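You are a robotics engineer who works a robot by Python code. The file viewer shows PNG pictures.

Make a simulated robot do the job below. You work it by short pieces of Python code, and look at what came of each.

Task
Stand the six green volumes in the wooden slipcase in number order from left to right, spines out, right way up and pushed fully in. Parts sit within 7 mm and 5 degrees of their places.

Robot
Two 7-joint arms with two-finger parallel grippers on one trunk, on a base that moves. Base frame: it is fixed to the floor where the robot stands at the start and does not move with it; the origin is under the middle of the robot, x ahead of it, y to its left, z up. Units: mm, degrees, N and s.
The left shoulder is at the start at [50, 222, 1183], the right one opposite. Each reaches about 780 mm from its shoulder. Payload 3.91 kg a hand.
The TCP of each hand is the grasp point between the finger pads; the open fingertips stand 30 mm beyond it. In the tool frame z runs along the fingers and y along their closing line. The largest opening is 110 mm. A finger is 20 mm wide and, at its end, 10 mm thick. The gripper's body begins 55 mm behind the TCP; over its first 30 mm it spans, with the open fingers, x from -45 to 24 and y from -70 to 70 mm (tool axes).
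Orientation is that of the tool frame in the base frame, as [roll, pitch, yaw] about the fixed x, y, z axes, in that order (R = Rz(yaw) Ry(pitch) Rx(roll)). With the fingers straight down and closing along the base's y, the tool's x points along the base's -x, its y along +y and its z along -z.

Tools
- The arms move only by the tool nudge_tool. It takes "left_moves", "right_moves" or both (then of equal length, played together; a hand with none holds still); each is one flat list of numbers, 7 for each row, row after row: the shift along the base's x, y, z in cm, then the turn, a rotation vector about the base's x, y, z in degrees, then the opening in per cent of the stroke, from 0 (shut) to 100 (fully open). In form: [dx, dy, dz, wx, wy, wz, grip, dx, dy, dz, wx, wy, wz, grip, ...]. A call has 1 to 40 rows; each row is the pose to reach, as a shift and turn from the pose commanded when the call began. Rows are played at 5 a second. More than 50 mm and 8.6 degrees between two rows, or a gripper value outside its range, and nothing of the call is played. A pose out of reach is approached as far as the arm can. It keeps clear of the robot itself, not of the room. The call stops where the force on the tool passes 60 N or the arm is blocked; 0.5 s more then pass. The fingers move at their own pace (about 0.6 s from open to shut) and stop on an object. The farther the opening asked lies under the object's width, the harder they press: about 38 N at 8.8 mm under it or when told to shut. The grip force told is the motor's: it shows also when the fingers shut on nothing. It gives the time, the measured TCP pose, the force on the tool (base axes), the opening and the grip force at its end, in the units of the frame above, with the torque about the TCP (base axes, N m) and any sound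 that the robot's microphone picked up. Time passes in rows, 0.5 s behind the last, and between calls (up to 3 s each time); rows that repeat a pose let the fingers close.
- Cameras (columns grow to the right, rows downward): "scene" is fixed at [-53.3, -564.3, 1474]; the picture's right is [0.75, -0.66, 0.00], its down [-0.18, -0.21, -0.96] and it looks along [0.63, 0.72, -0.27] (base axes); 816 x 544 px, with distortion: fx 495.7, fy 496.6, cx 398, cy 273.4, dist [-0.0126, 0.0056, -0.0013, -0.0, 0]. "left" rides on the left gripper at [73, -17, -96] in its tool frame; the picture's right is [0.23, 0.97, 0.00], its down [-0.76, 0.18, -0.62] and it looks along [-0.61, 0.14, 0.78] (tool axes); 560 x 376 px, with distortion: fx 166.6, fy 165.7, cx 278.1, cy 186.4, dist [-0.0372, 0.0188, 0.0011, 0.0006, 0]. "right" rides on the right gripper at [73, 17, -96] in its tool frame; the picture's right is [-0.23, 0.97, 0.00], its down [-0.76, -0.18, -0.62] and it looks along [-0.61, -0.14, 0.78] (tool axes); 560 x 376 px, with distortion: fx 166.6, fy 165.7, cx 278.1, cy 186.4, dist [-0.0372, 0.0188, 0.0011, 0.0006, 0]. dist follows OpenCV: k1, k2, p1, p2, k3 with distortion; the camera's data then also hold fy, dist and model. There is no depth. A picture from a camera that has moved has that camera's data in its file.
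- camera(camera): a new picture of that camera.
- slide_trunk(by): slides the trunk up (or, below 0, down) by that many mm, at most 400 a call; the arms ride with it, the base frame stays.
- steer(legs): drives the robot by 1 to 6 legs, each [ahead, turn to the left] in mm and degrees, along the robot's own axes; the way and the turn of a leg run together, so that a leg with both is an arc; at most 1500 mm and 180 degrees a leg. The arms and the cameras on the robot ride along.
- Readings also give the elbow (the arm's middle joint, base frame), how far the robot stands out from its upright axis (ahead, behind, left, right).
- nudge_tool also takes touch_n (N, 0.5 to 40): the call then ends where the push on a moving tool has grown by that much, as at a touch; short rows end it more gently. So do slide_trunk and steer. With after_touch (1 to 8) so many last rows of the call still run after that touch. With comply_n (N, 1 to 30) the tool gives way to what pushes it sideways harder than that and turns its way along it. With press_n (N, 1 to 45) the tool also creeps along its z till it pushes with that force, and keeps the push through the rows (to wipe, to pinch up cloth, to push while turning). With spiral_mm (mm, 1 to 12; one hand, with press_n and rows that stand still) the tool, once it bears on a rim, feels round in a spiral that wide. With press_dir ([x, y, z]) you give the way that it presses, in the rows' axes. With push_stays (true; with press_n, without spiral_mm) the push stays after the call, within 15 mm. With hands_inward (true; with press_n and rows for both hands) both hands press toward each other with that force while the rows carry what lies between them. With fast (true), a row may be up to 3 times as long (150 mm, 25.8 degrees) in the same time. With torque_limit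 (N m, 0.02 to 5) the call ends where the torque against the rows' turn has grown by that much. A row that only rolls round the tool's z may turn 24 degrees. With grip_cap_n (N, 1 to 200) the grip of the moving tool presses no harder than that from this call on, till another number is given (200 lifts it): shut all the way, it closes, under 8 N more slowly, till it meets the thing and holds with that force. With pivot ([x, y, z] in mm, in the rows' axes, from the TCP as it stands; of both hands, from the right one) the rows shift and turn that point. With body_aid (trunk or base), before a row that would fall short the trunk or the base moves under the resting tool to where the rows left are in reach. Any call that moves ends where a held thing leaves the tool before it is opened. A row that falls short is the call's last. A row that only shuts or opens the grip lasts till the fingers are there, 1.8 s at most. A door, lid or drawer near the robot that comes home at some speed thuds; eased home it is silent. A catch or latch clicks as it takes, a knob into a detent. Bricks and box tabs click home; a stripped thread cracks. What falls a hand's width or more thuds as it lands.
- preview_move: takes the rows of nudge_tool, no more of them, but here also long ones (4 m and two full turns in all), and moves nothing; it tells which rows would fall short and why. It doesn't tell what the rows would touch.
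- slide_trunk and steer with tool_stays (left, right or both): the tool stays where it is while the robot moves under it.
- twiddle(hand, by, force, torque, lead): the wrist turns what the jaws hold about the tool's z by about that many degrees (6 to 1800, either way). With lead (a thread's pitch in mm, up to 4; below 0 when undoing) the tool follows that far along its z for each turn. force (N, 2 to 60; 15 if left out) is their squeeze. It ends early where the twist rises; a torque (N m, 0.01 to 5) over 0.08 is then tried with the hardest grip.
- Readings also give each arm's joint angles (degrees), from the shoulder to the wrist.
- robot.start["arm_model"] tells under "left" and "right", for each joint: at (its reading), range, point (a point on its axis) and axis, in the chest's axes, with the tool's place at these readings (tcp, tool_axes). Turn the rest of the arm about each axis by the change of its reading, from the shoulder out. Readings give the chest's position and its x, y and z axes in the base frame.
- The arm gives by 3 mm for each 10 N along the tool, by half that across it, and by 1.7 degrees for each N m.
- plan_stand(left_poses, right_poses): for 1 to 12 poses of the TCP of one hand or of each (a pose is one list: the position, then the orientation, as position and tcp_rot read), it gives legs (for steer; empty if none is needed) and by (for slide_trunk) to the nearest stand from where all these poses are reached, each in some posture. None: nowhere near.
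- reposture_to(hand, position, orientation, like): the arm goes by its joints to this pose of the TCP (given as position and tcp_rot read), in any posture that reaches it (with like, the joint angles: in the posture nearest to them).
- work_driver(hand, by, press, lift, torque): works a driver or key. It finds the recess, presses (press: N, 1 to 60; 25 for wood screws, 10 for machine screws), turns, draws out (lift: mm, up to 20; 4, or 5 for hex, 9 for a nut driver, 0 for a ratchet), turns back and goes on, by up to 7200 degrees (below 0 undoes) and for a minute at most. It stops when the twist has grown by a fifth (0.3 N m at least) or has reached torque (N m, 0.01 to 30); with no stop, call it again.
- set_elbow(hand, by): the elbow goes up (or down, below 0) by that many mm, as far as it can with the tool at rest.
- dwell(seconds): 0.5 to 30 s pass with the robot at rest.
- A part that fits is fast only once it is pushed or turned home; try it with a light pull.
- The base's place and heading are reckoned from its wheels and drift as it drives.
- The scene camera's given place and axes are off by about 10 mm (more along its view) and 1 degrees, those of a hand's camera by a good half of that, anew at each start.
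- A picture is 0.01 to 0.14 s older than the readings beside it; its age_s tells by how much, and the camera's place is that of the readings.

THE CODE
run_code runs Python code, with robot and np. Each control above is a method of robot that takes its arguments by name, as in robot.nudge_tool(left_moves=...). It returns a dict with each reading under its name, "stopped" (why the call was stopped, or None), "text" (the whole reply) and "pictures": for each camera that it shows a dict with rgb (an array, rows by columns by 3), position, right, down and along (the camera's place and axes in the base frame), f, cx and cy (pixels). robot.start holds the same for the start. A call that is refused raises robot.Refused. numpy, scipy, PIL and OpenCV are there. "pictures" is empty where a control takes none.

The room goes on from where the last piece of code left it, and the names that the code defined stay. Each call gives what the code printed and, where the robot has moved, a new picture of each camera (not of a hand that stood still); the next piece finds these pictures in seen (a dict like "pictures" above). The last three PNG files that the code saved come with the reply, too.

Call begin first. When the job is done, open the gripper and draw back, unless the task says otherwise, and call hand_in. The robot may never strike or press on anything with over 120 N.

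Request:
begin()

```text
The code runs in /workdir/runs/start0.
time_s: 0.0
left_position: [361.6, 180.8, 999.7]
left_tcp_rot: [-179.9, 0.1, -179.9]
left_wrist_force: [0.6, 0.7, 0.1]
left_torque: [0.02, 0.01, -0.02]
left_opening: 109.7
left_grasp_force: 0.1
left_joint angles: [79.8, 51.7, -76.9, 123.3, 87.5, -97.7, 70.8]
left_elbow: [246.7, 443.1, 1152.4]
right_position: [316.9, -126.3, 999.9]
right_tcp_rot: [-179.9, 0.1, -180.0]
right_wrist_force: [-0.1, -0.1, 0.2]
right_torque: [0.01, 0.0, 0.0]
right_opening: 109.9
right_grasp_force: 0.0
right_joint angles: [68.0, 39.4, -65.1, 129.9, -96.7, 108.7, -94.3]
right_elbow: [277.5, -397.8, 1100.6]
trunk travel left (down, up): [-425.0, 57.0]
robot x, y, heading: [-0.6, -2.7, -0.3]
stands out: [406.0, 293.0, 507.0, 465.0]
chest position: [0.8, 0.4, 1182.8]
chest axes: [[1.0, 0.0, 0.0], [0.0, 1.0, 0.0], [0.0, 0.0, 1.0]]
at 0 s; pictures: scene, right, left
```

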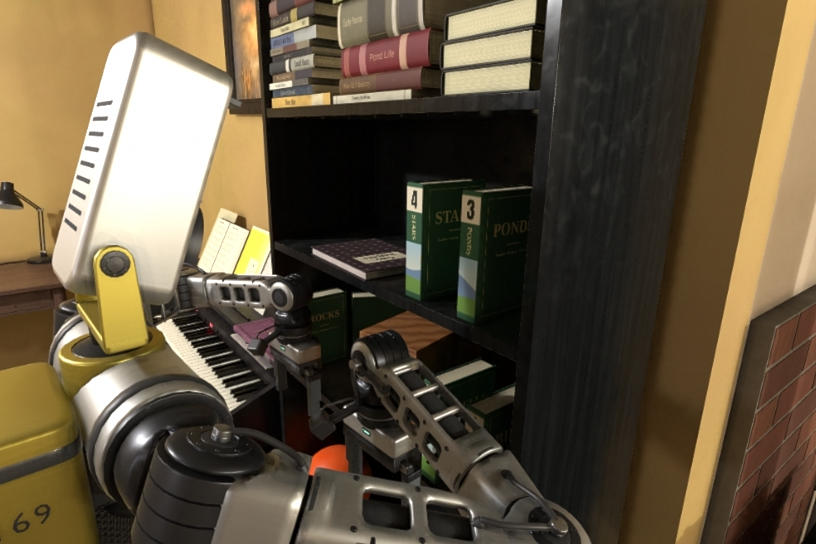

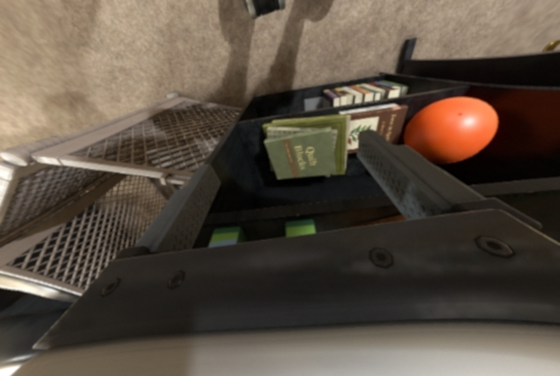

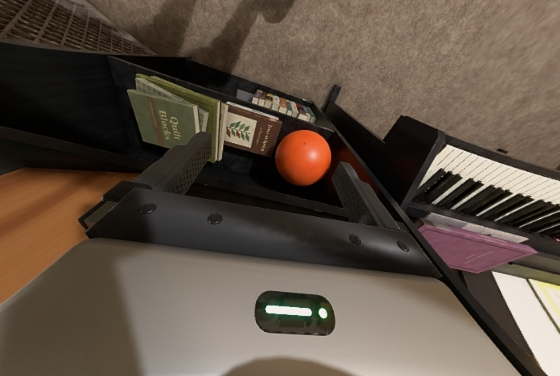

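```python
import json, os
from PIL import Image
s=robot.start
for k,v in s.items():
    if k not in('pictures','text'): print(k,v)
for k,p in s['pictures'].items():
    print(k,{a:b for a,b in p.items() if a!='rgb'})
im=Image.fromarray(s['pictures']['scene']['rgb'])
im.crop((250,150,570,500)).resize((1280,1400),Image.LANCZOS).save('a.png')
print(os.getcwd(),os.listdir('.'))
```

```text
stopped None
time_s 0.0
left_position [361.6, 180.8, 999.7]
left_tcp_rot [-179.9, 0.1, -179.9]
left_wrist_force [0.6, 0.7, 0.1]
left_torque [0.02, 0.01, -0.02]
left_opening 109.7
left_grasp_force 0.1
left_joint angles [79.8, 51.7, -76.9, 123.3, 87.5, -97.7, 70.8]
left_elbow [246.7, 443.1, 1152.4]
right_position [316.9, -126.3, 999.9]
right_tcp_rot [-179.9, 0.1, -180.0]
right_wrist_force [-0.1, -0.1, 0.2]
right_torque [0.01, 0.0, 0.0]
right_opening 109.9
right_grasp_force 0.0
right_joint angles [68.0, 39.4, -65.1, 129.9, -96.7, 108.7, -94.3]
right_elbow [277.5, -397.8, 1100.6]
trunk travel left (down, up) [-425.0, 57.0]
robot x, y, heading [-0.6, -2.7, -0.3]
stands out [406.0, 293.0, 507.0, 465.0]
chest position [0.8, 0.4, 1182.8]
chest axes [[1.0, 0.0, 0.0], [0.0, 1.0, 0.0], [0.0, 0.0, 1.0]]
arm_model {'left': {'at': [79.84, 51.68, -76.89, 123.28, 87.53, -97.7, 70.8], 'range': [[-66.0, 170.0], [-23.0, 147.0], [-147.0, 147.0], [2.0, 144.0], [-164.0, 164.0], [-115.0, 115.0], [-172.0, 172.0]], 'point': [[50.0, 157.8, 0.0], [50.0, 222.2, 0.0], [104.5, 292.3, -9.8], [247.5, 443.6, -30.8], [296.5, 363.9, -19.3], [360.6, 180.7, 7.0], [360.6, 180.7, -48.0]], 'axis': [[0.0, -1.0, 0.0], [0.1763, 0.0, 0.9843], [-0.6104, -0.7845, 0.1093], [0.0034, -0.1406, -0.9901], [-0.3273, 0.9354, -0.134], [-0.9439, -0.3302, 0.0002], [0.0002, 0.0001, 1.0]], 'slides': [False, False, False, False, False, False, False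], 'tcp': [360.6, 180.7, -183.0], 'tool_axes': [[-1.0, -0.0014, 0.0002], [-0.0014, 1.0, -0.0001], [-0.0002, -0.0001, -1.0]]}, 'right': {'at': [67.95, 39.38, -65.1, 129.91, -96.75, 108.66, -94.29], 'range': [[-66.0, 170.0], [-23.0, 147.0], [-147.0, 147.0], [2.0, 144.0], [-164.0, 164.0], [-115.0, 115.0], [-172.0, 172.0]], 'point': [[50.0, -157.8, 0.0], [50.0, -222.2, 0.0], [114.0, -278.9, -25.9], [277.0, -397.0, -82.9], [303.4, -310.7, -55.6], [317.2, -125.7, 7.0], [317.3, -125.7, -48.0]], 'axis': [[0.0, -1.0, 0.0], [-0.3754, 0.0, -0.9269], [0.7164, -0.6345, -0.2901], [0.0929, -0.3254, 0.941], [0.0707, 0.9449, 0.3198], [-0.9972, 0.0748, -0.0006], [0.0006, -0.0003, -1.0]], 'slides': [False, False, False, False, False, False, False], 'tcp': [317.4, -125.7, -183.0], 'tool_axes': [[-1.0, 0.0, -0.0006], [0.0, 1.0, -0.0003], [0.0006, -0.0003, -1.0]]}}
scene {'position': array([ -53.3, -564.3, 1474. ]), 'right': array([ 0.7517, -0.6595,  0.    ]), 'down': array([-0.1803, -0.2056, -0.9619]), 'along': array([ 0.6344,  0.723 , -0.2735]), 'f': 495.7, 'cx': 398.0, 'cy': 273.4, 'fy': 496.6, 'dist': array([-0.0126,  0.0056, -0.0013, -0.    ,  0.    ]), 'model': 'radial', 'age_s': 0.105}
right {'position': array([ 243.6, -107.9, 1096.2]), 'right': array([ 0.2274,  0.9738, -0.    ]), 'down': array([ 0.7607, -0.1776,  0.6244]), 'along': array([ 0.608 , -0.142 , -0.7812]), 'f': 166.6, 'cx': 278.1, 'cy': 186.4, 'fy': 165.7, 'dist': array([-0.0372,  0.0188,  0.0011,  0.0006,  0.    ]), 'model': 'radial', 'age_s': 0.104}
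left {'position': array([ 286.7,  163.3, 1095.8]), 'right': array([-2.284e-01,  9.735e-01,  4.000e-04]), 'down': array([0.7606, 0.1781, 0.6244]), 'along': array([ 0.6078,  0.1429, -0.7812]), 'f': 166.6, 'cx': 278.1, 'cy': 186.4, 'fy': 165.7, 'dist': array([-0.0372,  0.0188,  0.0011,  0.0006,  0.    ]), 'model': 'radial', 'age_s': 0.103}
/workdir/runs/start0 ['now.json', '.link', '.new', 'a.png', '.mark', '.shown', 'printed.txt', 'pics']
at 0 s; pictures: a.png
```

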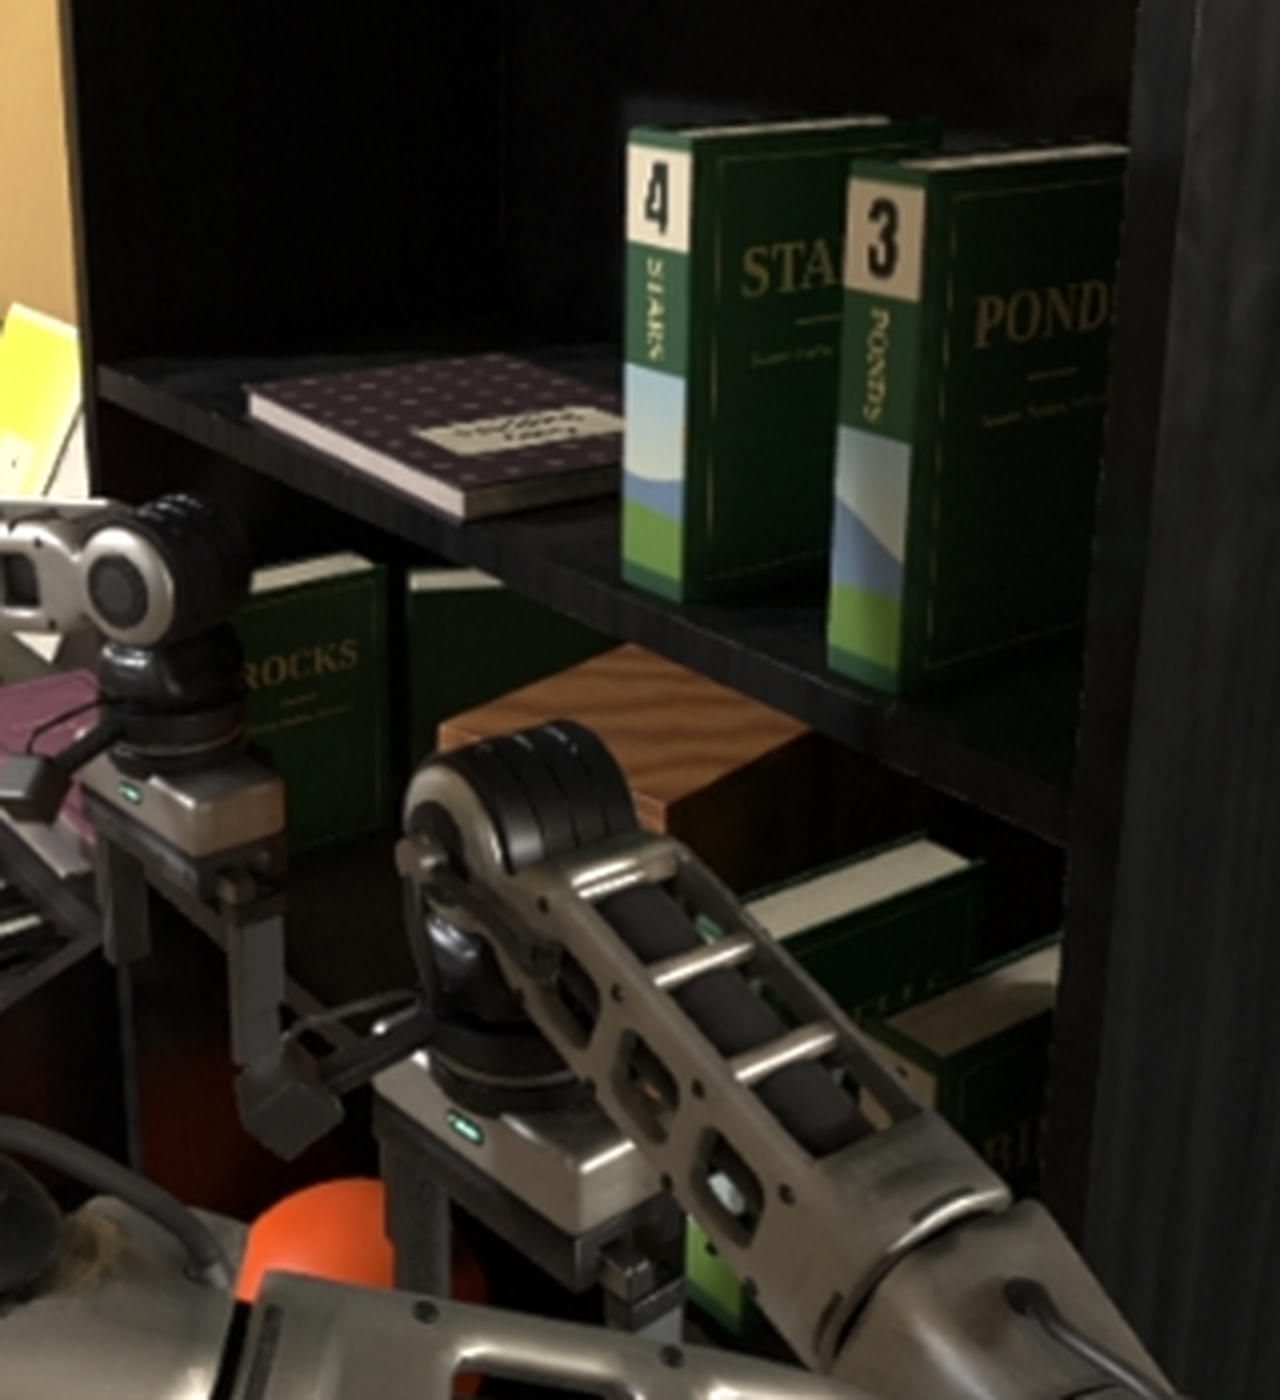

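```python
import cv2
from scipy.spatial.transform import Rotation as Rot
np.set_printoptions(precision=1,suppress=True,linewidth=160)
def Kof(p): return np.array([[p['f'],0,p['cx']],[0,p.get('fy',p['f']),p['cy']],[0,0,1.]])
def ray(p,u,v):
    xy=cv2.undistortPointsIter(np.array([[[u,v]]],float),Kof(p),np.array(p['dist'],float),None,None,(3,100,1e-9))[0,0]
    d=xy[0]*np.array(p['right'])+xy[1]*np.array(p['down'])+np.array(p['along'])
    return np.array(p['position'],float),d/np.linalg.norm(d)
def proj(p,X):
    X=np.atleast_2d(np.array(X,float))-np.array(p['position'])
    C=np.stack([X@np.array(p['right']),X@np.array(p['down']),X@np.array(p['along'])],1)
    uv,_=cv2.projectPoints(C,np.zeros(3),np.zeros(3),Kof(p),np.array(p['dist'],float))
    return uv[:,0]
def tri(*obs):
    A=np.zeros((3,3));b=np.zeros(3);rs=[]
    for p,u,v in obs:
        o,d=ray(p,u,v);M=np.eye(3)-np.outer(d,d);A+=M;b+=M@o;rs.append((o,M))
    X=np.linalg.solve(A,b)
    return X,[round(float(np.linalg.norm(M@(X-o))),1) for o,M in rs]
def hit(p,u,v,ax,val):
    o,d=ray(p,u,v);return o+d*(val-o[ax])/d[ax]
P0=s['pictures']
print('ball',tri((P0['left'],303,157),(P0['right'],451,130)))
print('ball',tri((P0['left'],303,157),(P0['right'],451,130),(P0['scene'],335,470)))
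for x in (450,500,550):
    print(x,[hit(P0['scene'],u,v,0,x) for u,v in [(275,241),(516,350),(270,110),(540,92),(406,296),(407,184),(457,316),(462,193)]])
```

```text
ball (array([485.4, 281.2, 686.6]), [2.1, 2.1])
ball (array([480.3, 273.2, 706.9]), [3.3, 10.0, 10.9])
450 [array([ 450. ,  421.6, 1243.1]), array([ 450. , -222.2, 1203.6]), array([ 450. ,  404.3, 1517.5]), array([ 450. , -229.7, 1516.9]), array([ 450. ,  -10. , 1223.8]), array([ 450. ,  -11.1, 1399.8]), array([ 450., -119., 1221.]), array([ 450. , -120.2, 1396.1])]
500 [array([ 500. ,  519.6, 1220.2]), array([ 500. , -188.3, 1176.7]), array([ 500. ,  500.6, 1521.8]), array([ 500. , -196.5, 1521.2]), array([ 500. ,   45.1, 1199. ]), array([ 500. ,   43.9, 1392.4]), array([ 500. ,  -74.7, 1195.9]), array([ 500. ,  -76.1, 1388.3])]
550 [array([ 550. ,  617.5, 1197.3]), array([ 550. , -154.3, 1149.8]), array([ 550. ,  596.8, 1526.1]), array([ 550. , -163.2, 1525.5]), array([ 550. ,  100.1, 1174.1]), array([ 550. ,   98.9, 1385. ]), array([ 550. ,  -30.5, 1170.8]), array([ 550. ,  -32. , 1380.6])]
at 0 s; pictures: none, as the robot has not moved
```

```python
r=robot.steer(legs=[[-200,0]])
print(r['text'])
```

```text
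time_s: 1.9
left_position: [162.1, 178.1, 1000.7]
left_tcp_rot: [-180.0, 0.0, 179.8]
left_wrist_force: [-0.3, 0.8, 0.1]
left_torque: [0.02, 0.02, 0.01]
left_opening: 109.7
left_grasp_force: 0.0
left_joint angles: [79.8, 51.7, -76.9, 123.3, 87.5, -97.7, 70.8]
left_elbow: [51.3, 443.4, 1152.2]
right_position: [116.9, -127.5, 1001.2]
right_tcp_rot: [-180.0, 0.1, 179.7]
right_wrist_force: [0.0, 0.4, -0.1]
right_torque: [-0.02, 0.0, -0.03]
right_opening: 109.9
right_grasp_force: 0.1
right_joint angles: [68.0, 39.4, -65.1, 129.9, -96.7, 108.7, -94.3]
right_elbow: [74.1, -398.9, 1101.6]
trunk travel left (down, up): [-425.0, 57.0]
robot x, y, heading: [-202.6, 1.7, -0.4]
stands out: [405.0, 293.0, 507.0, 465.0]
chest position: [-199.3, -0.5, 1182.8]
chest axes: [[1.0, -0.0056, 0.0004], [0.0056, 1.0, 0.0], [-0.0004, 0.0, 1.0]]
at 2 s; pictures: scene, right, left
```

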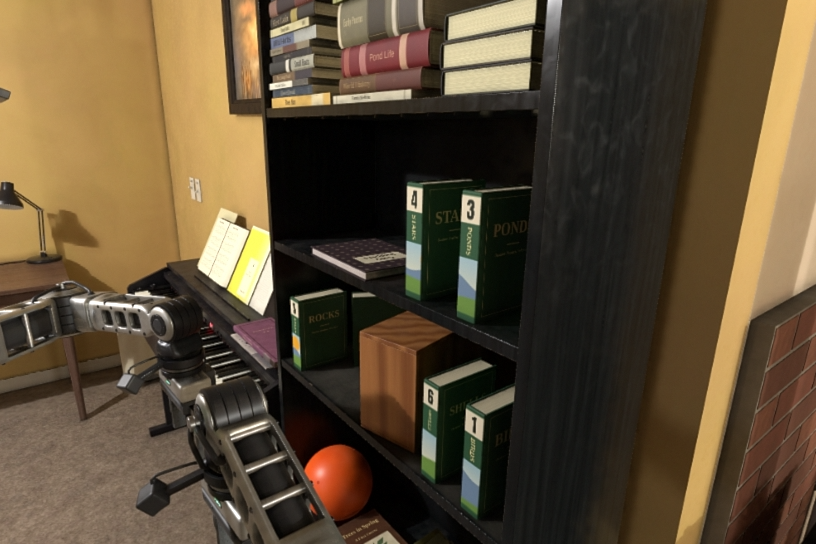

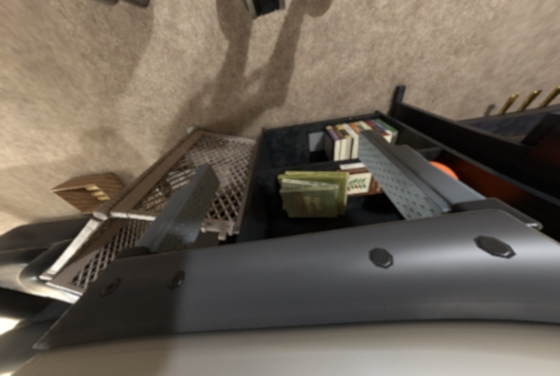

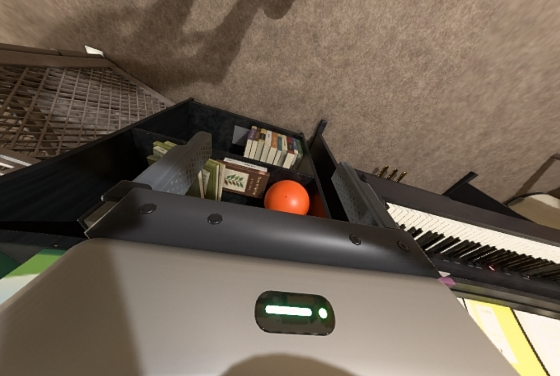

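```python
def zoom(p,box,k,name='a.png',gam=1.0,grid=0):
    a=p['rgb'] if isinstance(p,dict) else p
    x0,y0,x1,y1=box
    a=a[y0:y1,x0:x1]
    a=(255*(a/255.)**gam).astype(np.uint8)
    a=cv2.resize(a,None,fx=k,fy=k,interpolation=cv2.INTER_CUBIC)
    if grid:
        for x in range((x0+grid-1)//grid*grid,x1,grid):
            X=int((x-x0+.5)*k); cv2.line(a,(X,0),(X,8),(255,255,0),1); cv2.putText(a,str(x),(X-12,22),0,.4,(255,255,0),1)
            for y in range((y0+grid-1)//grid*grid,y1,grid):
                Y=int((y-y0+.5)*k); cv2.circle(a,(X,Y),1,(255,255,0),-1)
        for y in range((y0+grid-1)//grid*grid,y1,grid):
            Y=int((y-y0+.5)*k); cv2.line(a,(0,Y),(8,Y),(255,255,0),1); cv2.putText(a,str(y),(10,Y+4),0,.4,(255,255,0),1)
    Image.fromarray(a).save(name)
S1=seen['scene']
zoom(S1,(260,260,540,544),4,gam=0.6,grid=20)
```

```text
at 2 s; pictures: a.png
```

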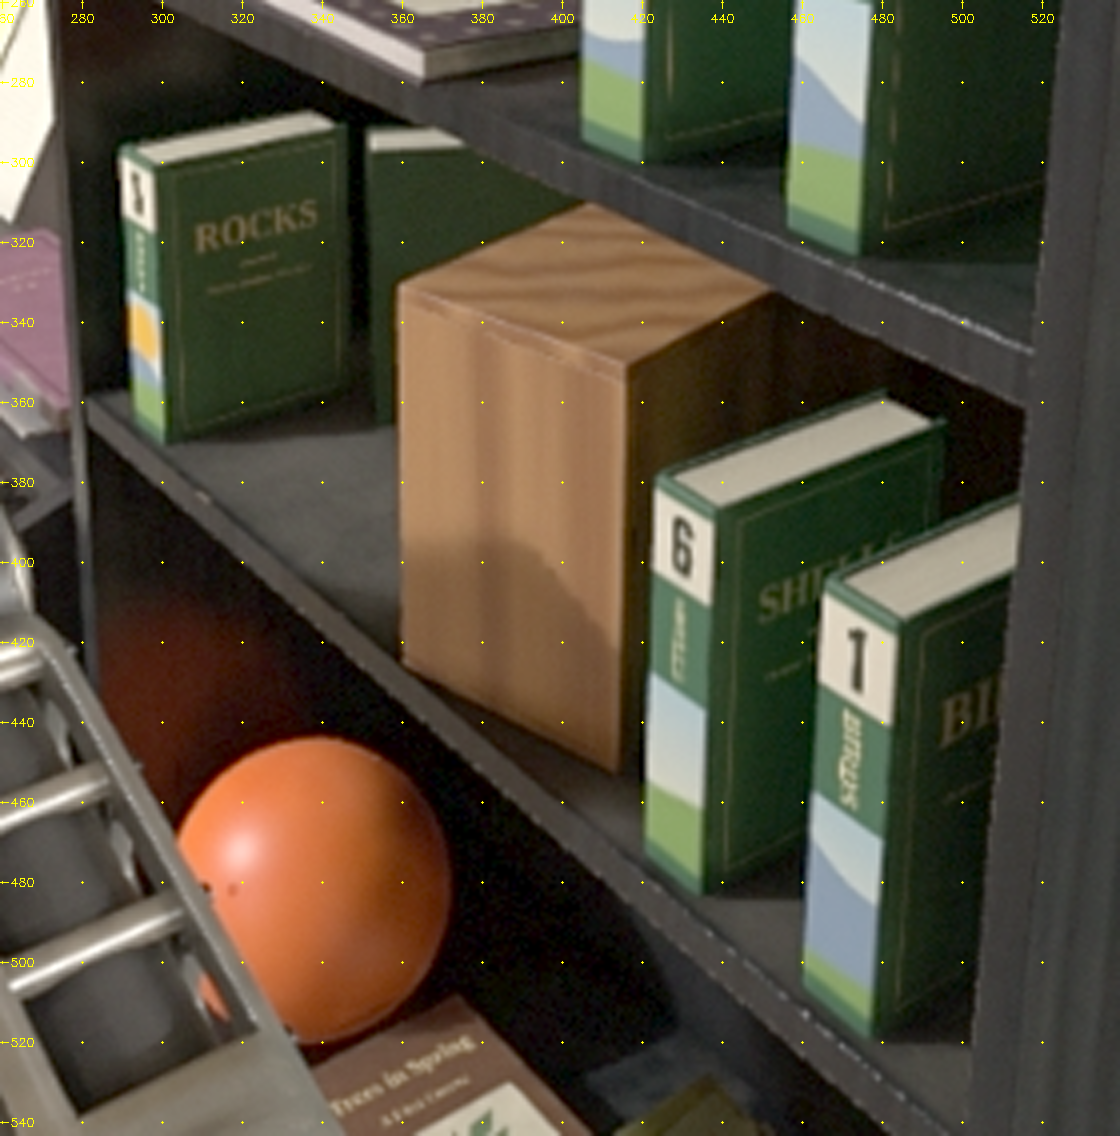

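```python
last=r
def Rof(rpy): return Rot.from_euler('xyz',rpy,degrees=True)
def pose(h,rr=None):
    rr=rr or last
    return np.array(rr[h+'_position'],float),Rof(rr[h+'_tcp_rot'])
GR={'left':100,'right':100}
def rows_for(h,wps,n_list=None,step=40,ang=7.5):
    p0,R0=pose(h);pp,Rp=p0,R0;rows=[];ns=[]
    for i,w in enumerate(wps):
        p=pp if w[0] is None else np.array(w[0],float);R=Rp if w[1] is None else w[1]
        g=GR[h] if len(w)<3 or w[2] is None else w[2]
        rv=(R*Rp.inv()).as_rotvec()
        n=max(1,int(np.ceil(np.linalg.norm(p-pp)/step)),int(np.ceil(np.degrees(np.linalg.norm(rv))/ang)))
        if n_list: n=n_list[i]
        ns.append(n)
        for k in range(1,n+1):
            t=k/n;q=pp+(p-pp)*t;Q=Rot.from_rotvec(rv*t)*Rp
            rows.append(list((q-p0)/10)+list((Q*R0.inv()).as_rotvec(degrees=True))+[g])
        pp,Rp=p,R
    return rows,ns
def flat(rows): return [float(x) for r_ in rows for x in r_]
def brief(r,hs=('left','right')):
    print('t',r['time_s'],'stopped:',r['stopped'])
    for h in hs:
        print(' ',h,r[h+'_position'],r[h+'_tcp_rot'],'F',r[h+'_wrist_force'],'T',r[h+'_torque'],'open',r[h+'_opening'],r[h+'_grasp_force'],'\n    q',r[h+'_joint angles'],'elb',r[h+'_elbow'])
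    for l in r['text'].split('\n'):
        if not l.startswith(('left_','right_','time_s','trunk travel','robot x','stands out','chest')): print('  >',l)
def mk(left=None,right=None,step=40,ang=7.5):
    kw={}
    if left and right:
        _,a=rows_for('left',left,None,step,ang);_,b=rows_for('right',right,None,step,ang)
        n=[max(x,y) for x,y in zip(a,b)]
        kw['left_moves']=flat(rows_for('left',left,n)[0]);kw['right_moves']=flat(rows_for('right',right,n)[0])
    elif left: kw['left_moves']=flat(rows_for('left',left,None,step,ang)[0])
    else: kw['right_moves']=flat(rows_for('right',right,None,step,ang)[0])
    return kw
def go(left=None,right=None,step=40,ang=7.5,quiet=False,**opt):
    global last
    kw=mk(left,right,step,ang)
    r=robot.nudge_tool(**kw,**opt);last=r
    for h in('left','right'):
        if h+'_moves' in kw: GR[h]=kw[h+'_moves'][-1]
    if not quiet: brief(r,[h for h in('left','right') if h+'_moves' in kw])
    return r
def prev(left=None,right=None,step=40,ang=7.5):
    r=robot.preview_move(**mk(left,right,step,ang));print(r['text'])
DOWN=Rof([180,0,180])
def ori(pitch_up,yaw=0,roll=0):
    # fingers: 0 = level forward, negative = pointing down; roll 0 = camera below, 180 = camera above
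    return Rot.from_euler('z',yaw,degrees=True)*Rot.from_euler('y',-(90+pitch_up),degrees=True)*DOWN*Rot.from_euler('z',roll,degrees=True)
print(ori(0).as_matrix())
prev(left=[([250,300,960],ori(-45))],right=[([230,-80,960],ori(-45))])
```

```text
[[-0. -0.  1.]
 [ 0.  1.  0.]
 [-1.  0. -0.]]
every row is in reach
at 2 s; pictures: scene
```

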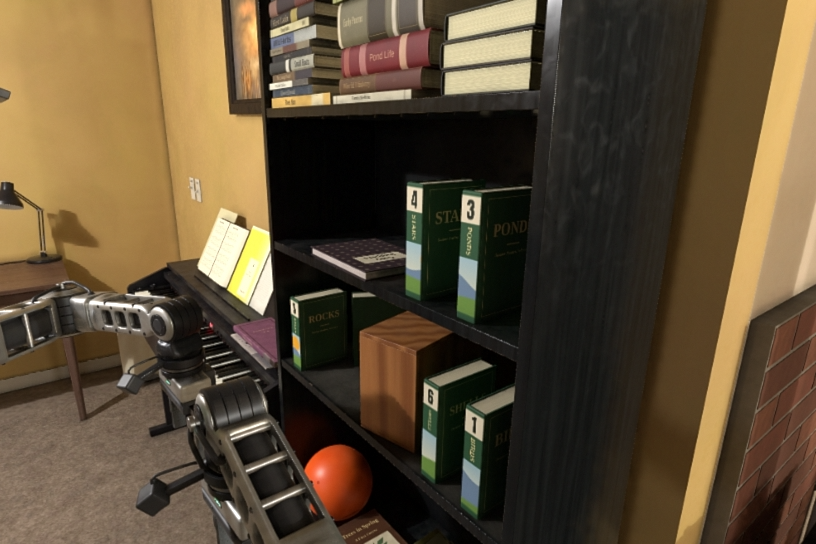

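```python
r=go(left=[([290,330,1020],ori(-45))],right=[([270,-20,1020],ori(-45))])
```

```text
t 3.7 stopped: None
  left [289.7, 327.3, 1023.1] [179.6, 44.7, 179.7] F [0.4, -0.3, 0.4] T [0.03, 0.01, 0.03] open 109.7 0.0 
    q [70.8, 77.9, -74.5, 120.6, 50.8, -58.1, 52.6] elb [-69.1, 509.4, 1161.6]
  right [268.7, -19.1, 1016.7] [-179.7, 45.1, -180.0] F [0.2, -0.5, 0.4] T [-0.01, 0.0, 0.05] open 109.9 0.1 
    q [82.9, 19.7, -89.6, 113.8, -142.0, 93.5, -88.0] elb [134.3, -308.4, 1145.5]
  > left joints allow a turn about the tool's z of: [230.0, -120.0]
  > right joints allow a turn about the tool's z of: [280.0, -130.0]
at 4 s; pictures: scene, right, left
```

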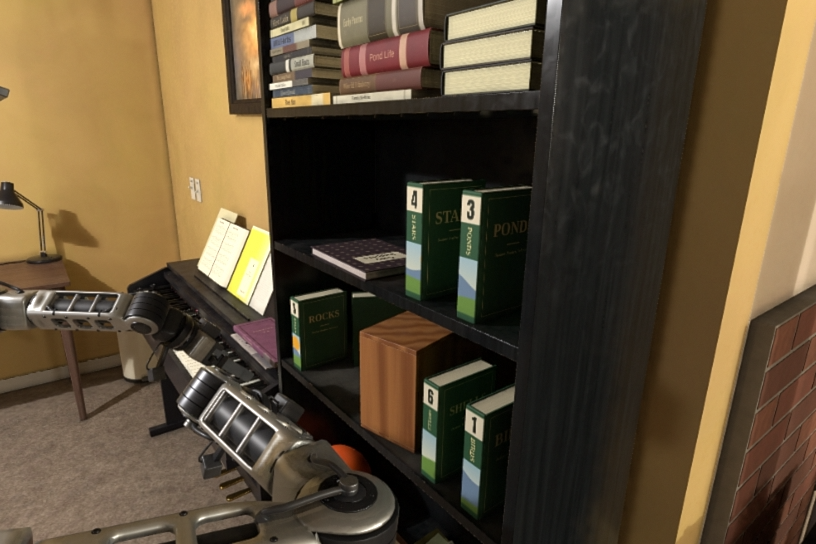

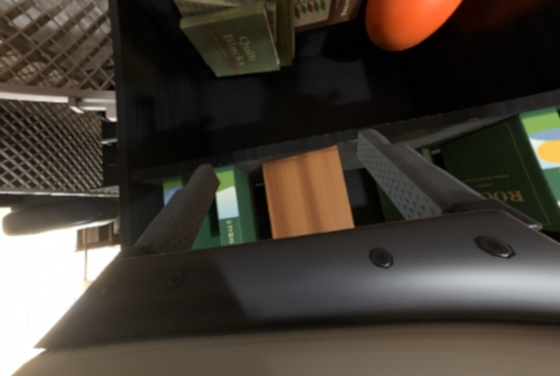

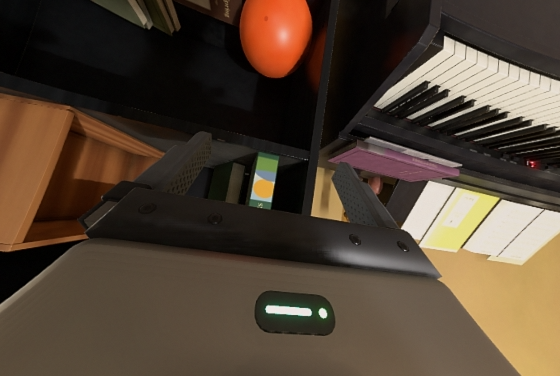

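```python
def rect(p,yaw=0,pitch=0,f=500,W=1100,H=800,name=None,gam=0.7):
    # upright virtual pinhole view from the same place
    Rz=Rot.from_euler('z',yaw,degrees=True)*Rot.from_euler('y',-pitch,degrees=True)
    al=Rz.apply([1,0,0]);ri=Rz.apply([0,-1,0]);dn=Rz.apply([0,0,-1])
    u,v=np.meshgrid(np.arange(W),np.arange(H))
    D=((u-W/2)/f)[...,None]*ri+((v-H/2)/f)[...,None]*dn+al
    x=D@np.array(p['right']);y=D@np.array(p['down']);z=D@np.array(p['along'])
    ok=z>0.15;z=np.where(ok,z,1);x=x/z;y=y/z
    k1,k2,p1,p2,k3=p['dist'];r2=x*x+y*y;c=1+k1*r2+k2*r2*r2+k3*r2**3
    xd=x*c+2*p1*x*y+p2*(r2+2*x*x);yd=y*c+p1*(r2+2*y*y)+2*p2*x*y
    mx=np.where(ok,p['f']*xd+p['cx'],-9).astype(np.float32);my=np.where(ok,p['fy']*yd+p['cy'],-9).astype(np.float32)
    a=cv2.remap(p['rgb'],mx,my,cv2.INTER_CUBIC)
    q=dict(rgb=a,position=np.array(p['position']),right=ri,down=dn,along=al,f=f,fy=f,cx=W/2,cy=H/2,dist=np.zeros(5))
    if name: zoom(q,(0,0,W,H),1,name,gam,grid=50)
    return q
r=go(left=[([330,330,1010],ori(-15,-25))],right=[([300,30,1030],ori(-15))])
```

```text
t 5.5 stopped: None
  left [328.2, 332.3, 1005.5] [-179.0, 75.4, 156.0] F [-0.4, 0.1, 0.4] T [0.01, 0.01, 0.01] open 109.7 0.1 
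    q [38.3, 80.2, -56.3, 106.0, 11.3, 0.0, 66.4] elb [-95.7, 512.9, 1129.6]
  right [301.5, 27.8, 1030.9] [179.5, 75.1, 179.6] F [-0.2, -0.6, 0.7] T [0.01, -0.01, 0.01] open 109.9 0.0 
    q [96.1, 5.2, -114.4, 107.0, -163.2, 92.7, -63.5] elb [147.0, -234.5, 1197.6]
  > left joints allow a turn about the tool's z of: [360.0, -260.0]
  > right joints allow a turn about the tool's z of: [230.0, -130.0]
at 6 s; pictures: scene, right, left
```

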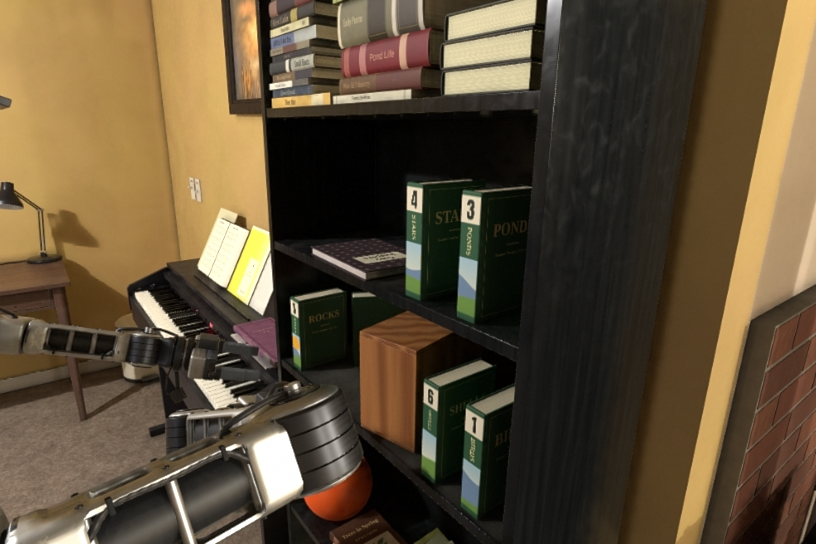

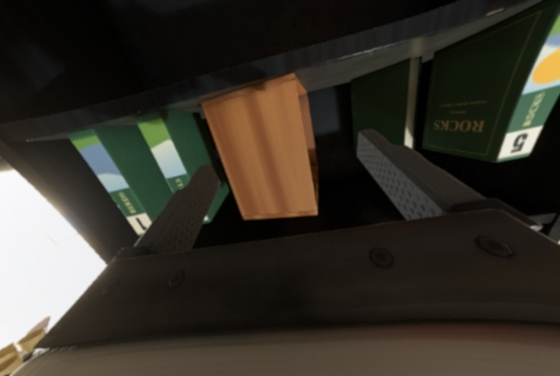

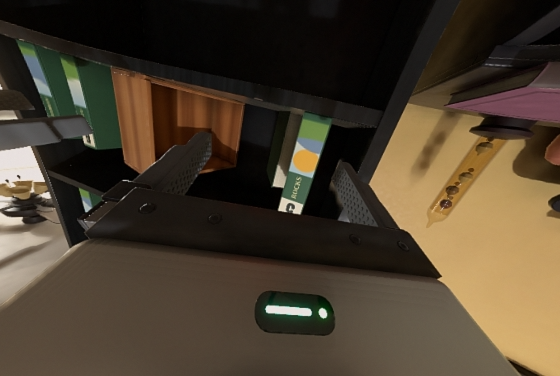

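```python
V={}
V['L1']=seen['left'];V['R1']=seen['right']
qL=rect(V['L1'],-30,0,400,name='a.png');qR=rect(V['R1'],0,0,400,name='b.png')
print(qL['position'],qR['position'])
```

```text
[220.5 365.4 960. ] [191.2  45.1 985.7]
at 6 s; pictures: a.png, b.png
```

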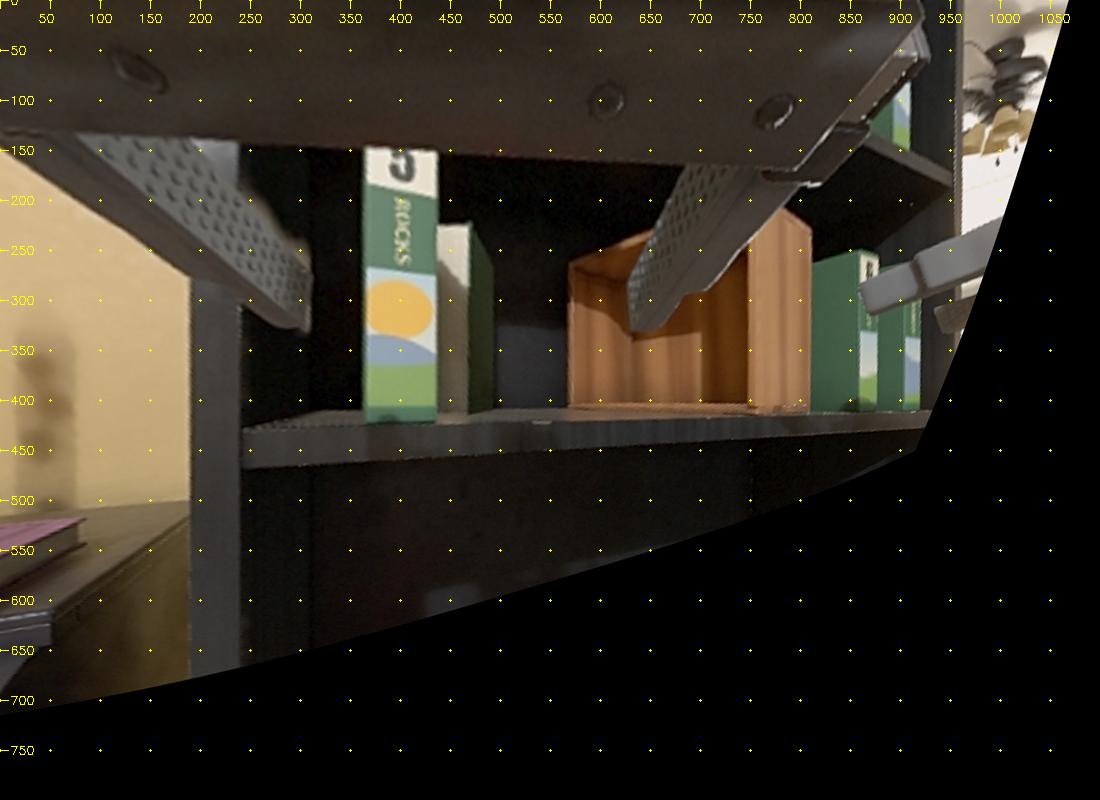

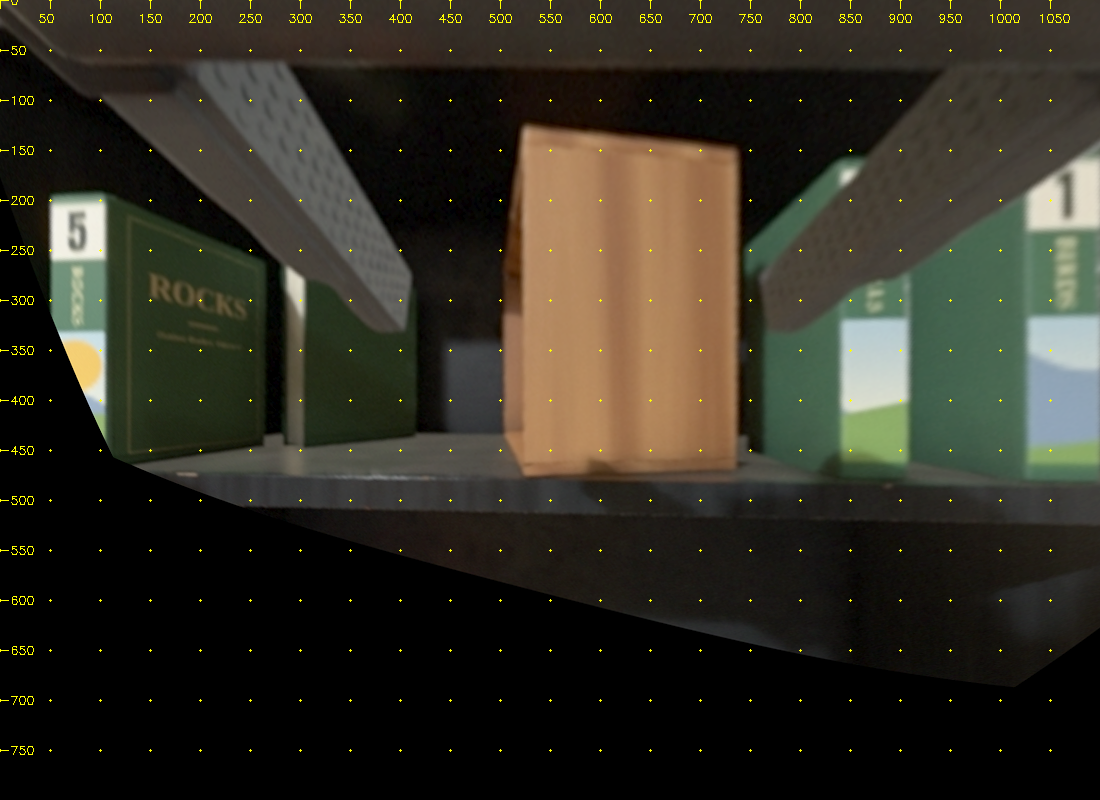

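```python
def T(n,*o):
    X,e=tri(*o);print(n,X,e);return X
T('case FL top',(qR,524,124),(S1,359.5,331))
T('case FR top',(qR,739,146),(S1,416,351),(qL,811,228))
T('case FR top',(qR,739,146),(qL,811,228))
T('case FL bot',(qR,524,476),(S1,360,425),(qL,750,415))
T('case FL bot',(qR,524,476),(qL,750,415))
T('case FR bot',(qR,737,470),(S1,414,453),(qL,811,412))
T('case FR bot',(qR,737,470),(qL,811,412))
T('case BL top',(S1,407,310),(qL,569,262))
T('case BL bot',(qR,504,441),(qL,569,409))
T('5 top right',(qR,108,193),(S1,299,299))
T('5 bot right',(qR,108,457),(S1,301,370),(qL,437,421))
T('5 back top right',(qR,266,259),(S1,346,291))
T('2 fore bot right',(qR,304,446),(qL,469,413))
T('2 back bot right',(qR,415,435),(qL,494,410))
T('2 fore top right',(S1,352,297),(qL,470,223))
T('6 bot left',(qR,841,478),(S1,420.5,474),(qL,860,411))
T('6 bot right',(qR,908,478),(S1,435.5,483),(qL,878,411))
T('6 top left',(qR,840,157),(S1,423.5,378),(qL,860,250))
T('1 bot left',(qR,1026,482),(S1,460.5,507),(qL,904,411))
```

```text
case FL top [ 416.5   63.6 1146.4] [5.7, 5.7]
case FR top [ 433.5  -61.7 1140.2] [7.3, 12.3, 8.4]
case FR top [ 440.7  -72.3 1139.9] [3.6, 3.6]
case FL bot [416.2  68.2 951.1] [11.7, 13.7, 3.0]
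case FL bot [421.3  60.3 944.9] [2.9, 2.9]
case FR bot [431.4 -56.1 951.6] [12.3, 13.3, 4.2]
case FR bot [441.1 -71.2 944.9] [2.9, 2.9]
case BL top [ 587.7  133.5 1118.5] [9.1, 9.1]
case BL bot [637.5  96.8 944.4] [4.5, 4.5]
5 top right [ 459.2  343.6 1125.6] [1.7, 1.7]
5 bot right [437.9 317.  956.6] [6.0, 15.3, 10.1]
5 back top right [ 571.2  320.5 1123.4] [5.3, 5.3]
2 fore bot right [538.2 258.6 947.6] [1.8, 1.8]
2 back bot right [638.5 196.1 947.7] [1.1, 1.1]
2 fore top right [ 546.2  260.6 1120.9] [12.5, 12.5]
6 bot left [405.3 -97.9 951.4] [12.0, 10.8, 4.7]
6 bot right [ 403.9 -130.5  952.3] [12.8, 12.9, 4.8]
6 top left [ 408.4 -103.  1117.9] [8.1, 12.7, 8.6]
1 bot left [ 399.2 -184.9  950.3] [12.5, 10.1, 5.5]
at 6 s; pictures: none, as the robot has not moved
```

```python
VIEWS=[]
def snap(h,tag=''):
    r=robot.camera(camera=h)
    p=dict(r['pictures'][h]);p['hand']=h;p['tag']=tag
    src=r if (h+'_position') in r else last
    if h!='scene': p['tcp'],p['R']=pose(h,src)
    VIEWS.append(p);return p
p=snap('left');print(p.keys(),p['tcp'],p['position'])
r=robot.camera(camera='right');print(r.keys())
snap('right')
seqL=[([330,330,1060],ori(-15,-25)),([310,250,1060],ori(-15,-20)),([310,250,1120],ori(-25,-10,-30)),([310,260,1120],ori(-10,-10,-90)),([310,260,1100],ori(0,-10,-140)),([310,260,1080],ori(5,-10,-180))]
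seqR=[([300,-20,1080],ori(-15,0)),([300,-80,1080],ori(-15,10)),([300,-80,1120],ori(-25,10,30)),([300,-80,1120],ori(-10,10,90)),([300,-80,1100],ori(0,10,140)),([300,-80,1080],ori(5,10,180))]
prev(left=seqL,right=seqR)
```

```text
dict_keys(['position', 'right', 'down', 'along', 'f', 'cx', 'cy', 'fy', 'dist', 'model', 'age_s', 'rgb', 'hand', 'tag', 'tcp', 'R']) [ 328.2  332.3 1005.5] [220.5 365.4 960. ]
dict_keys(['stopped', 'text', 'taken', 'pictures'])
right hand would fall short: row 20, 21, 22, 23, 24, 25, 26, 27, 28, 29, 30, 31, 32 (row 20: joint 3, 5 at its end (1 is at the shoulder); short by 5.0 mm and 7.0 degrees; another posture of the arm reaches the last pose; with body_aid the robot looks for a place from which the rows are in reach)
at 6 s; pictures: scene
```

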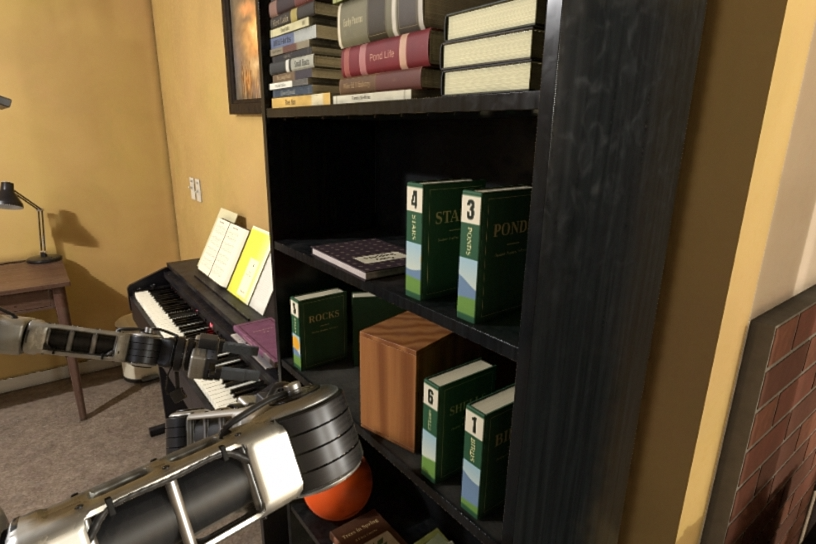

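```python
from scipy.optimize import least_squares
AM=s['arm_model']
def chest(rr=None):
    rr=rr or last
    return np.array(rr['chest position'],float),np.array(rr['chest axes'],float).T
def fk(h,q,ch=None):
    m=AM[h];R=np.eye(3);t=np.zeros(3);pts=[]
    for i in range(7):
        a=np.array(m['axis'][i]);a=a/np.linalg.norm(a);p=np.array(m['point'][i])
        pts.append(R@p+t)
        Ri=Rot.from_rotvec(a*np.radians(q[i]-m['at'][i])).as_matrix()
        t=R@(p-Ri@p)+t;R=R@Ri
    c,C=ch or chest()
    P=C@(R@np.array(m['tcp'])+t)+c
    return P,Rot.from_matrix(C@R@np.array(m['tool_axes']).T),np.array(pts)@C.T+c
for h in('left','right'):
    P,R,pts=fk(h,last[h+'_joint angles']);print(P,last[h+'_position'],R.as_euler('xyz',degrees=True),last[h+'_tcp_rot']);print(pts,last[h+'_elbow'])
def ik(h,P,R,q0,w=0.02,qref=None,ch=None):
    lo,hi=np.array(AM[h]['range']).T
    qref=np.array(q0 if qref is None else qref,float)
    def f(q):
        p,Q,_=fk(h,q,ch);return np.r_[p-P,(Q*R.inv()).as_rotvec(degrees=True)*3,w*(q-qref)]
    o=least_squares(f,np.clip(q0,lo+2.1,hi-2.1),bounds=(lo+2,hi-2))
    return o.x,np.linalg.norm(o.fun[:6])
for h,P in(('right',[300,-80,1080]),('left',[310,260,1080])):
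  for roll in(0,180):
    for q0 in([40,40,-50,100,0,0,0],[40,40,-50,100,0,0,100],[40,40,-50,100,0,0,-100],[40,40,-50,100,60,-30,0],[40,40,-50,100,-60,30,0]):
        q,e=ik(h,np.array(P),ori(0,0,roll),q0);print(h,roll,q,round(e,2),fk(h,q)[2][3])
```

```text
[ 328.3  331.8 1007.2] [328.2, 332.3, 1005.5] [-178.9   75.4  155.9] [-179.0, 75.4, 156.0]
[[-149.8  156.4 1177.1]
 [-149.5  220.8 1177.1]
 [-139.6  308.8 1165.2]
 [ -97.6  511.  1131.4]
 [  -9.6  491.  1104. ]
 [ 161.9  410.2 1054.9]
 [ 210.1  387.5 1041.1]] [-95.7, 512.9, 1129.6]
[ 301.2   27.9 1031.5] [301.5, 27.8, 1030.9] [179.2  75.  179.5] [179.5, 75.1, 179.6]
[[-151.6 -159.2 1177.1]
 [-151.9 -223.6 1177.1]
 [ -63.5 -232.2 1186.5]
 [ 145.2 -234.2 1200.5]
 [ 149.8 -148.2 1161.9]
 [ 117.7   26.9 1080.6]
 [ 170.8   27.2 1066.4]] [147.0, -234.5, 1197.6]
right 0 [ 11.1  -4.8 -29.1 123.1 -37.8 -52.5  26.7] 0.02 [ -77.9 -189.4  890.2]
right 0 [ 39.2  24.9 -58.8 123.1 -32.4 -77.4  64.1] 0.02 [  30.5 -334.2  968.7]
right 0 [  3.4 -21.  -20.4 123.1 -33.2 -41.7   6.3] 0.04 [-116.2 -110.6  903.4]
right 0 [ 17.8   5.7 -36.4 123.1 -38.  -60.4  38.8] 0.03 [ -46.  -241.8  898.9]
right 0 [  9.   -8.7 -26.8 123.1 -37.2 -49.7  22.1] 0.02 [ -88.5 -169.9  890.6]
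right 180 [ 63.   32.2 -83.3 123.1 -23.2 -88.1 -95.5] 0.03 [  82.2 -366.6 1060.1]
right 180 [  2.5 -21.  -15.5 125.1 -16.4 -39.8 170. ] 20.13 [-120.2 -112.1  902.3]
right 180 [  33.5   21.3  -52.9  123.1  -34.3  -73.8 -121.5] 0.02 [  13.7 -317.7  947.6]
right 180 [  79.8   31.7 -100.4  123.1  -15.6  -93.   -81.8] 0.02 [ 105.9 -364.8 1126.6]
right 180 [  49.8   29.4  -69.7  123.1  -28.5  -82.9 -106.4] 0.04 [  56.8 -354.7 1009.1]
left 0 [  6.6  25.4  -4.  128.8  -2.1 -44.9  27.2] 0.01 [-97.9 347.  911.8]
left 0 [ 31.4  64.6 -45.8 128.8 -20.5 -54.4  84.2] 0.01 [ -62.7  483.  1064.3]
left 0 [ 10.  -10.5  14.9 128.8  16.4 -50.  -23.7] 0.02 [-79.7 171.1 891.4]
left 0 [  6.4  15.6   1.1 128.8   3.6 -45.1  12.9] 0.02 [-97.4 301.1 894.6]
left 0 [  7.8  34.1  -9.1 128.8  -7.  -45.6  39.8] 0.02 [-95.5 384.7 933.8]
left 180 [ 47.5  69.  -64.5 128.8 -22.  -57.3 -86.9] 0.02 [ -51.1  491.7 1100. ]
left 180 [  8.5  -4.   11.2 128.8  13.7 -48.2 165.1] 0.02 [-86.3 203.5 886.1]
left 180 [  25.    61.3  -37.8  128.8  -19.4  -52.9 -101. ] 0.01 [ -68.7  475.6 1044.6]
left 180 [ 47.8  69.1 -64.9 128.8 -22.  -57.3 -86.8] 0.02 [ -50.9  491.8 1100.6]
left 180 [ 47.2  69.  -64.2 128.8 -22.  -57.2 -87. ] 0.04 [ -51.3  491.6 1099.4]
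at 6 s; pictures: none, as the robot has not moved
```

```python
def swing(h,qa,qb):
    out=[]
    for t in np.linspace(0,1,11):
        p,R,pts=fk(h,qa+(qb-qa)*t);out.append(np.r_[p+R.apply([0,0,30]),p+R.apply([90,0,-96]),pts[3]])
    return np.array(out)
Pa=np.array([150,-200,1000]);Ra=ori(-60,0)
qa,e=ik('right',Pa,Ra,last['right_joint angles']);print(qa,e,fk('right',qa)[2][3])
Pb=np.array([190,-250,1000]);Rb=ori(-15,0,180)
qb,e=ik('right',Pb,Rb,[33.5,21.3,-52.9,123.1,-34.3,-73.8,-121.5]);print(qb,e)
print(swing('right',qa,qb))
prev(right=[(Pa,Ra)])
```

```text
[ 109.2   59.7 -112.6  142.  -115.8   76.   -93.9] 14.493056437100883 [   6.  -472.2 1224.3]
[ 24.   75.2 -63.9 142.  -32.1 -64.2 -82.9] 20.70388832929292
[[ 173.8 -199.   972.8   36.8 -198.  1045.     6.  -472.2 1224.3]
 [ 133.3 -137.5  951.3   12.8 -165.6 1044.3    4.8 -476.3 1200.6]
 [  98.6  -81.8  956.9   -5.2 -137.3 1057.6   -0.  -480.3 1178.3]
 [  79.3  -38.3  983.3  -12.3 -116.3 1080.8   -8.  -484.1 1158. ]
 [  80.9  -12.4 1020.    -6.3 -105.3 1108.   -18.7 -487.9 1140.1]
 [ 103.    -7.2 1055.    12.2 -105.8 1132.6  -31.6 -491.5 1124.9]
 [ 139.8  -23.9 1077.6   39.9 -118.3 1148.8  -46.1 -494.9 1112.8]
 [ 181.9  -61.  1080.9   71.1 -141.8 1152.8  -61.5 -498.2 1103.8]
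 [ 217.7 -115.  1063.    99.6 -174.4 1143.7  -77.3 -501.3 1098. ]
 [ 237.  -180.7 1027.5  119.8 -213.  1123.3  -92.8 -504.2 1095.2]
 [ 232.7 -252.   982.1  127.7 -254.3 1095.8 -107.6 -507.  1095.3]]
right hand would fall short: row 7 (row 7: joint 4 at its end (1 is at the shoulder); short by 41.0 mm and 6.0 degrees; the last pose is in reach with the trunk moved by -100.0 mm; with body_aid the robot looks for a place from which the rows are in reach)
at 6 s; pictures: scene
```

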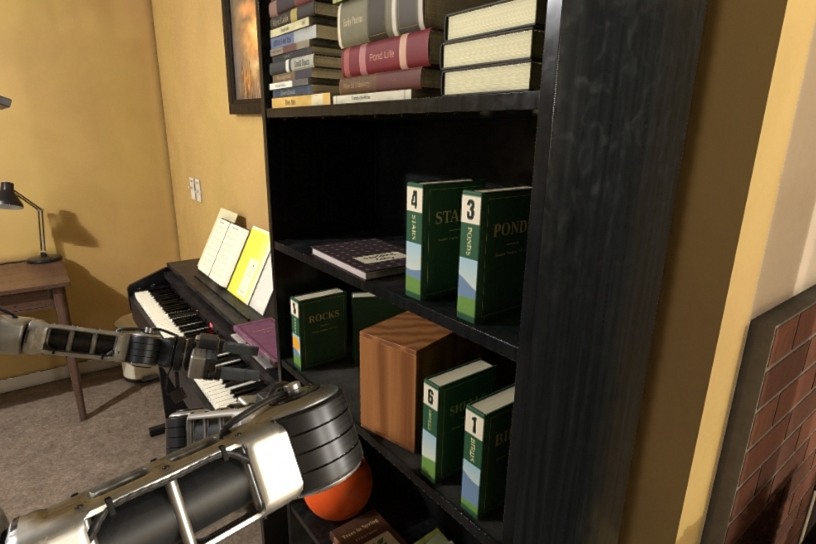

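```python
Pa=np.array([250,-110,1000]);Ra=ori(-30,0)
qa,e=ik('right',Pa,Ra,last['right_joint angles']);print(qa,e,fk('right',qa)[2][3])
Pb=np.array([265,-150,1030]);Rb=ori(0,0,180)
qb,e=ik('right',Pb,Rb,[33.5,21.3,-52.9,123.1,-34.3,-73.8,-121.5]);print(qb,e)
print(swing('right',qa,qb))
prev(right=[(Pa,Ra)])
```

```text
[ 100.8   32.7 -120.3  131.8 -159.1   84.9  -65. ] 0.006781374344955285 [ 104.2 -371.4 1216. ]
[  20.6   38.2  -50.3  130.8  -39.2  -66.2 -110.1] 0.006161948147265915
[[ 276.  -110.   985.   121.9 -110.   970.1  104.2 -371.4 1216. ]
 [ 216.2  -49.6  925.4   68.5  -77.6  962.4  106.2 -373.  1181.9]
 [ 144.5   13.2  907.3   20.8  -48.3  977.3  103.5 -374.7 1148.1]
 [  81.8   69.4  932.6  -13.2  -25.1 1010.4   96.4 -376.7 1115.1]
 [  46.5  109.4  991.4  -28.3  -10.7 1054.4   85.  -378.8 1083.7]
 [  49.1  125.2 1064.2  -22.5   -7.1 1100.6   69.5 -381.2 1054.3]
 [  88.9  112.4 1128.     2.4  -15.4 1140.2   50.3 -383.8 1027.4]
 [ 153.7   71.5 1162.4   41.8  -35.5 1165.6   27.7 -386.6 1003.5]
 [ 223.4    7.7 1155.7   88.3  -66.2 1171.5    2.3 -389.5  983.1]
 [ 276.4  -69.6 1107.8  133.6 -105.4 1155.9  -25.5 -392.6  966.4]
 [ 295.  -150.  1030.   169.  -150.  1120.   -55.2 -395.9  953.7]]
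every row is in reach
at 6 s; pictures: scene
```

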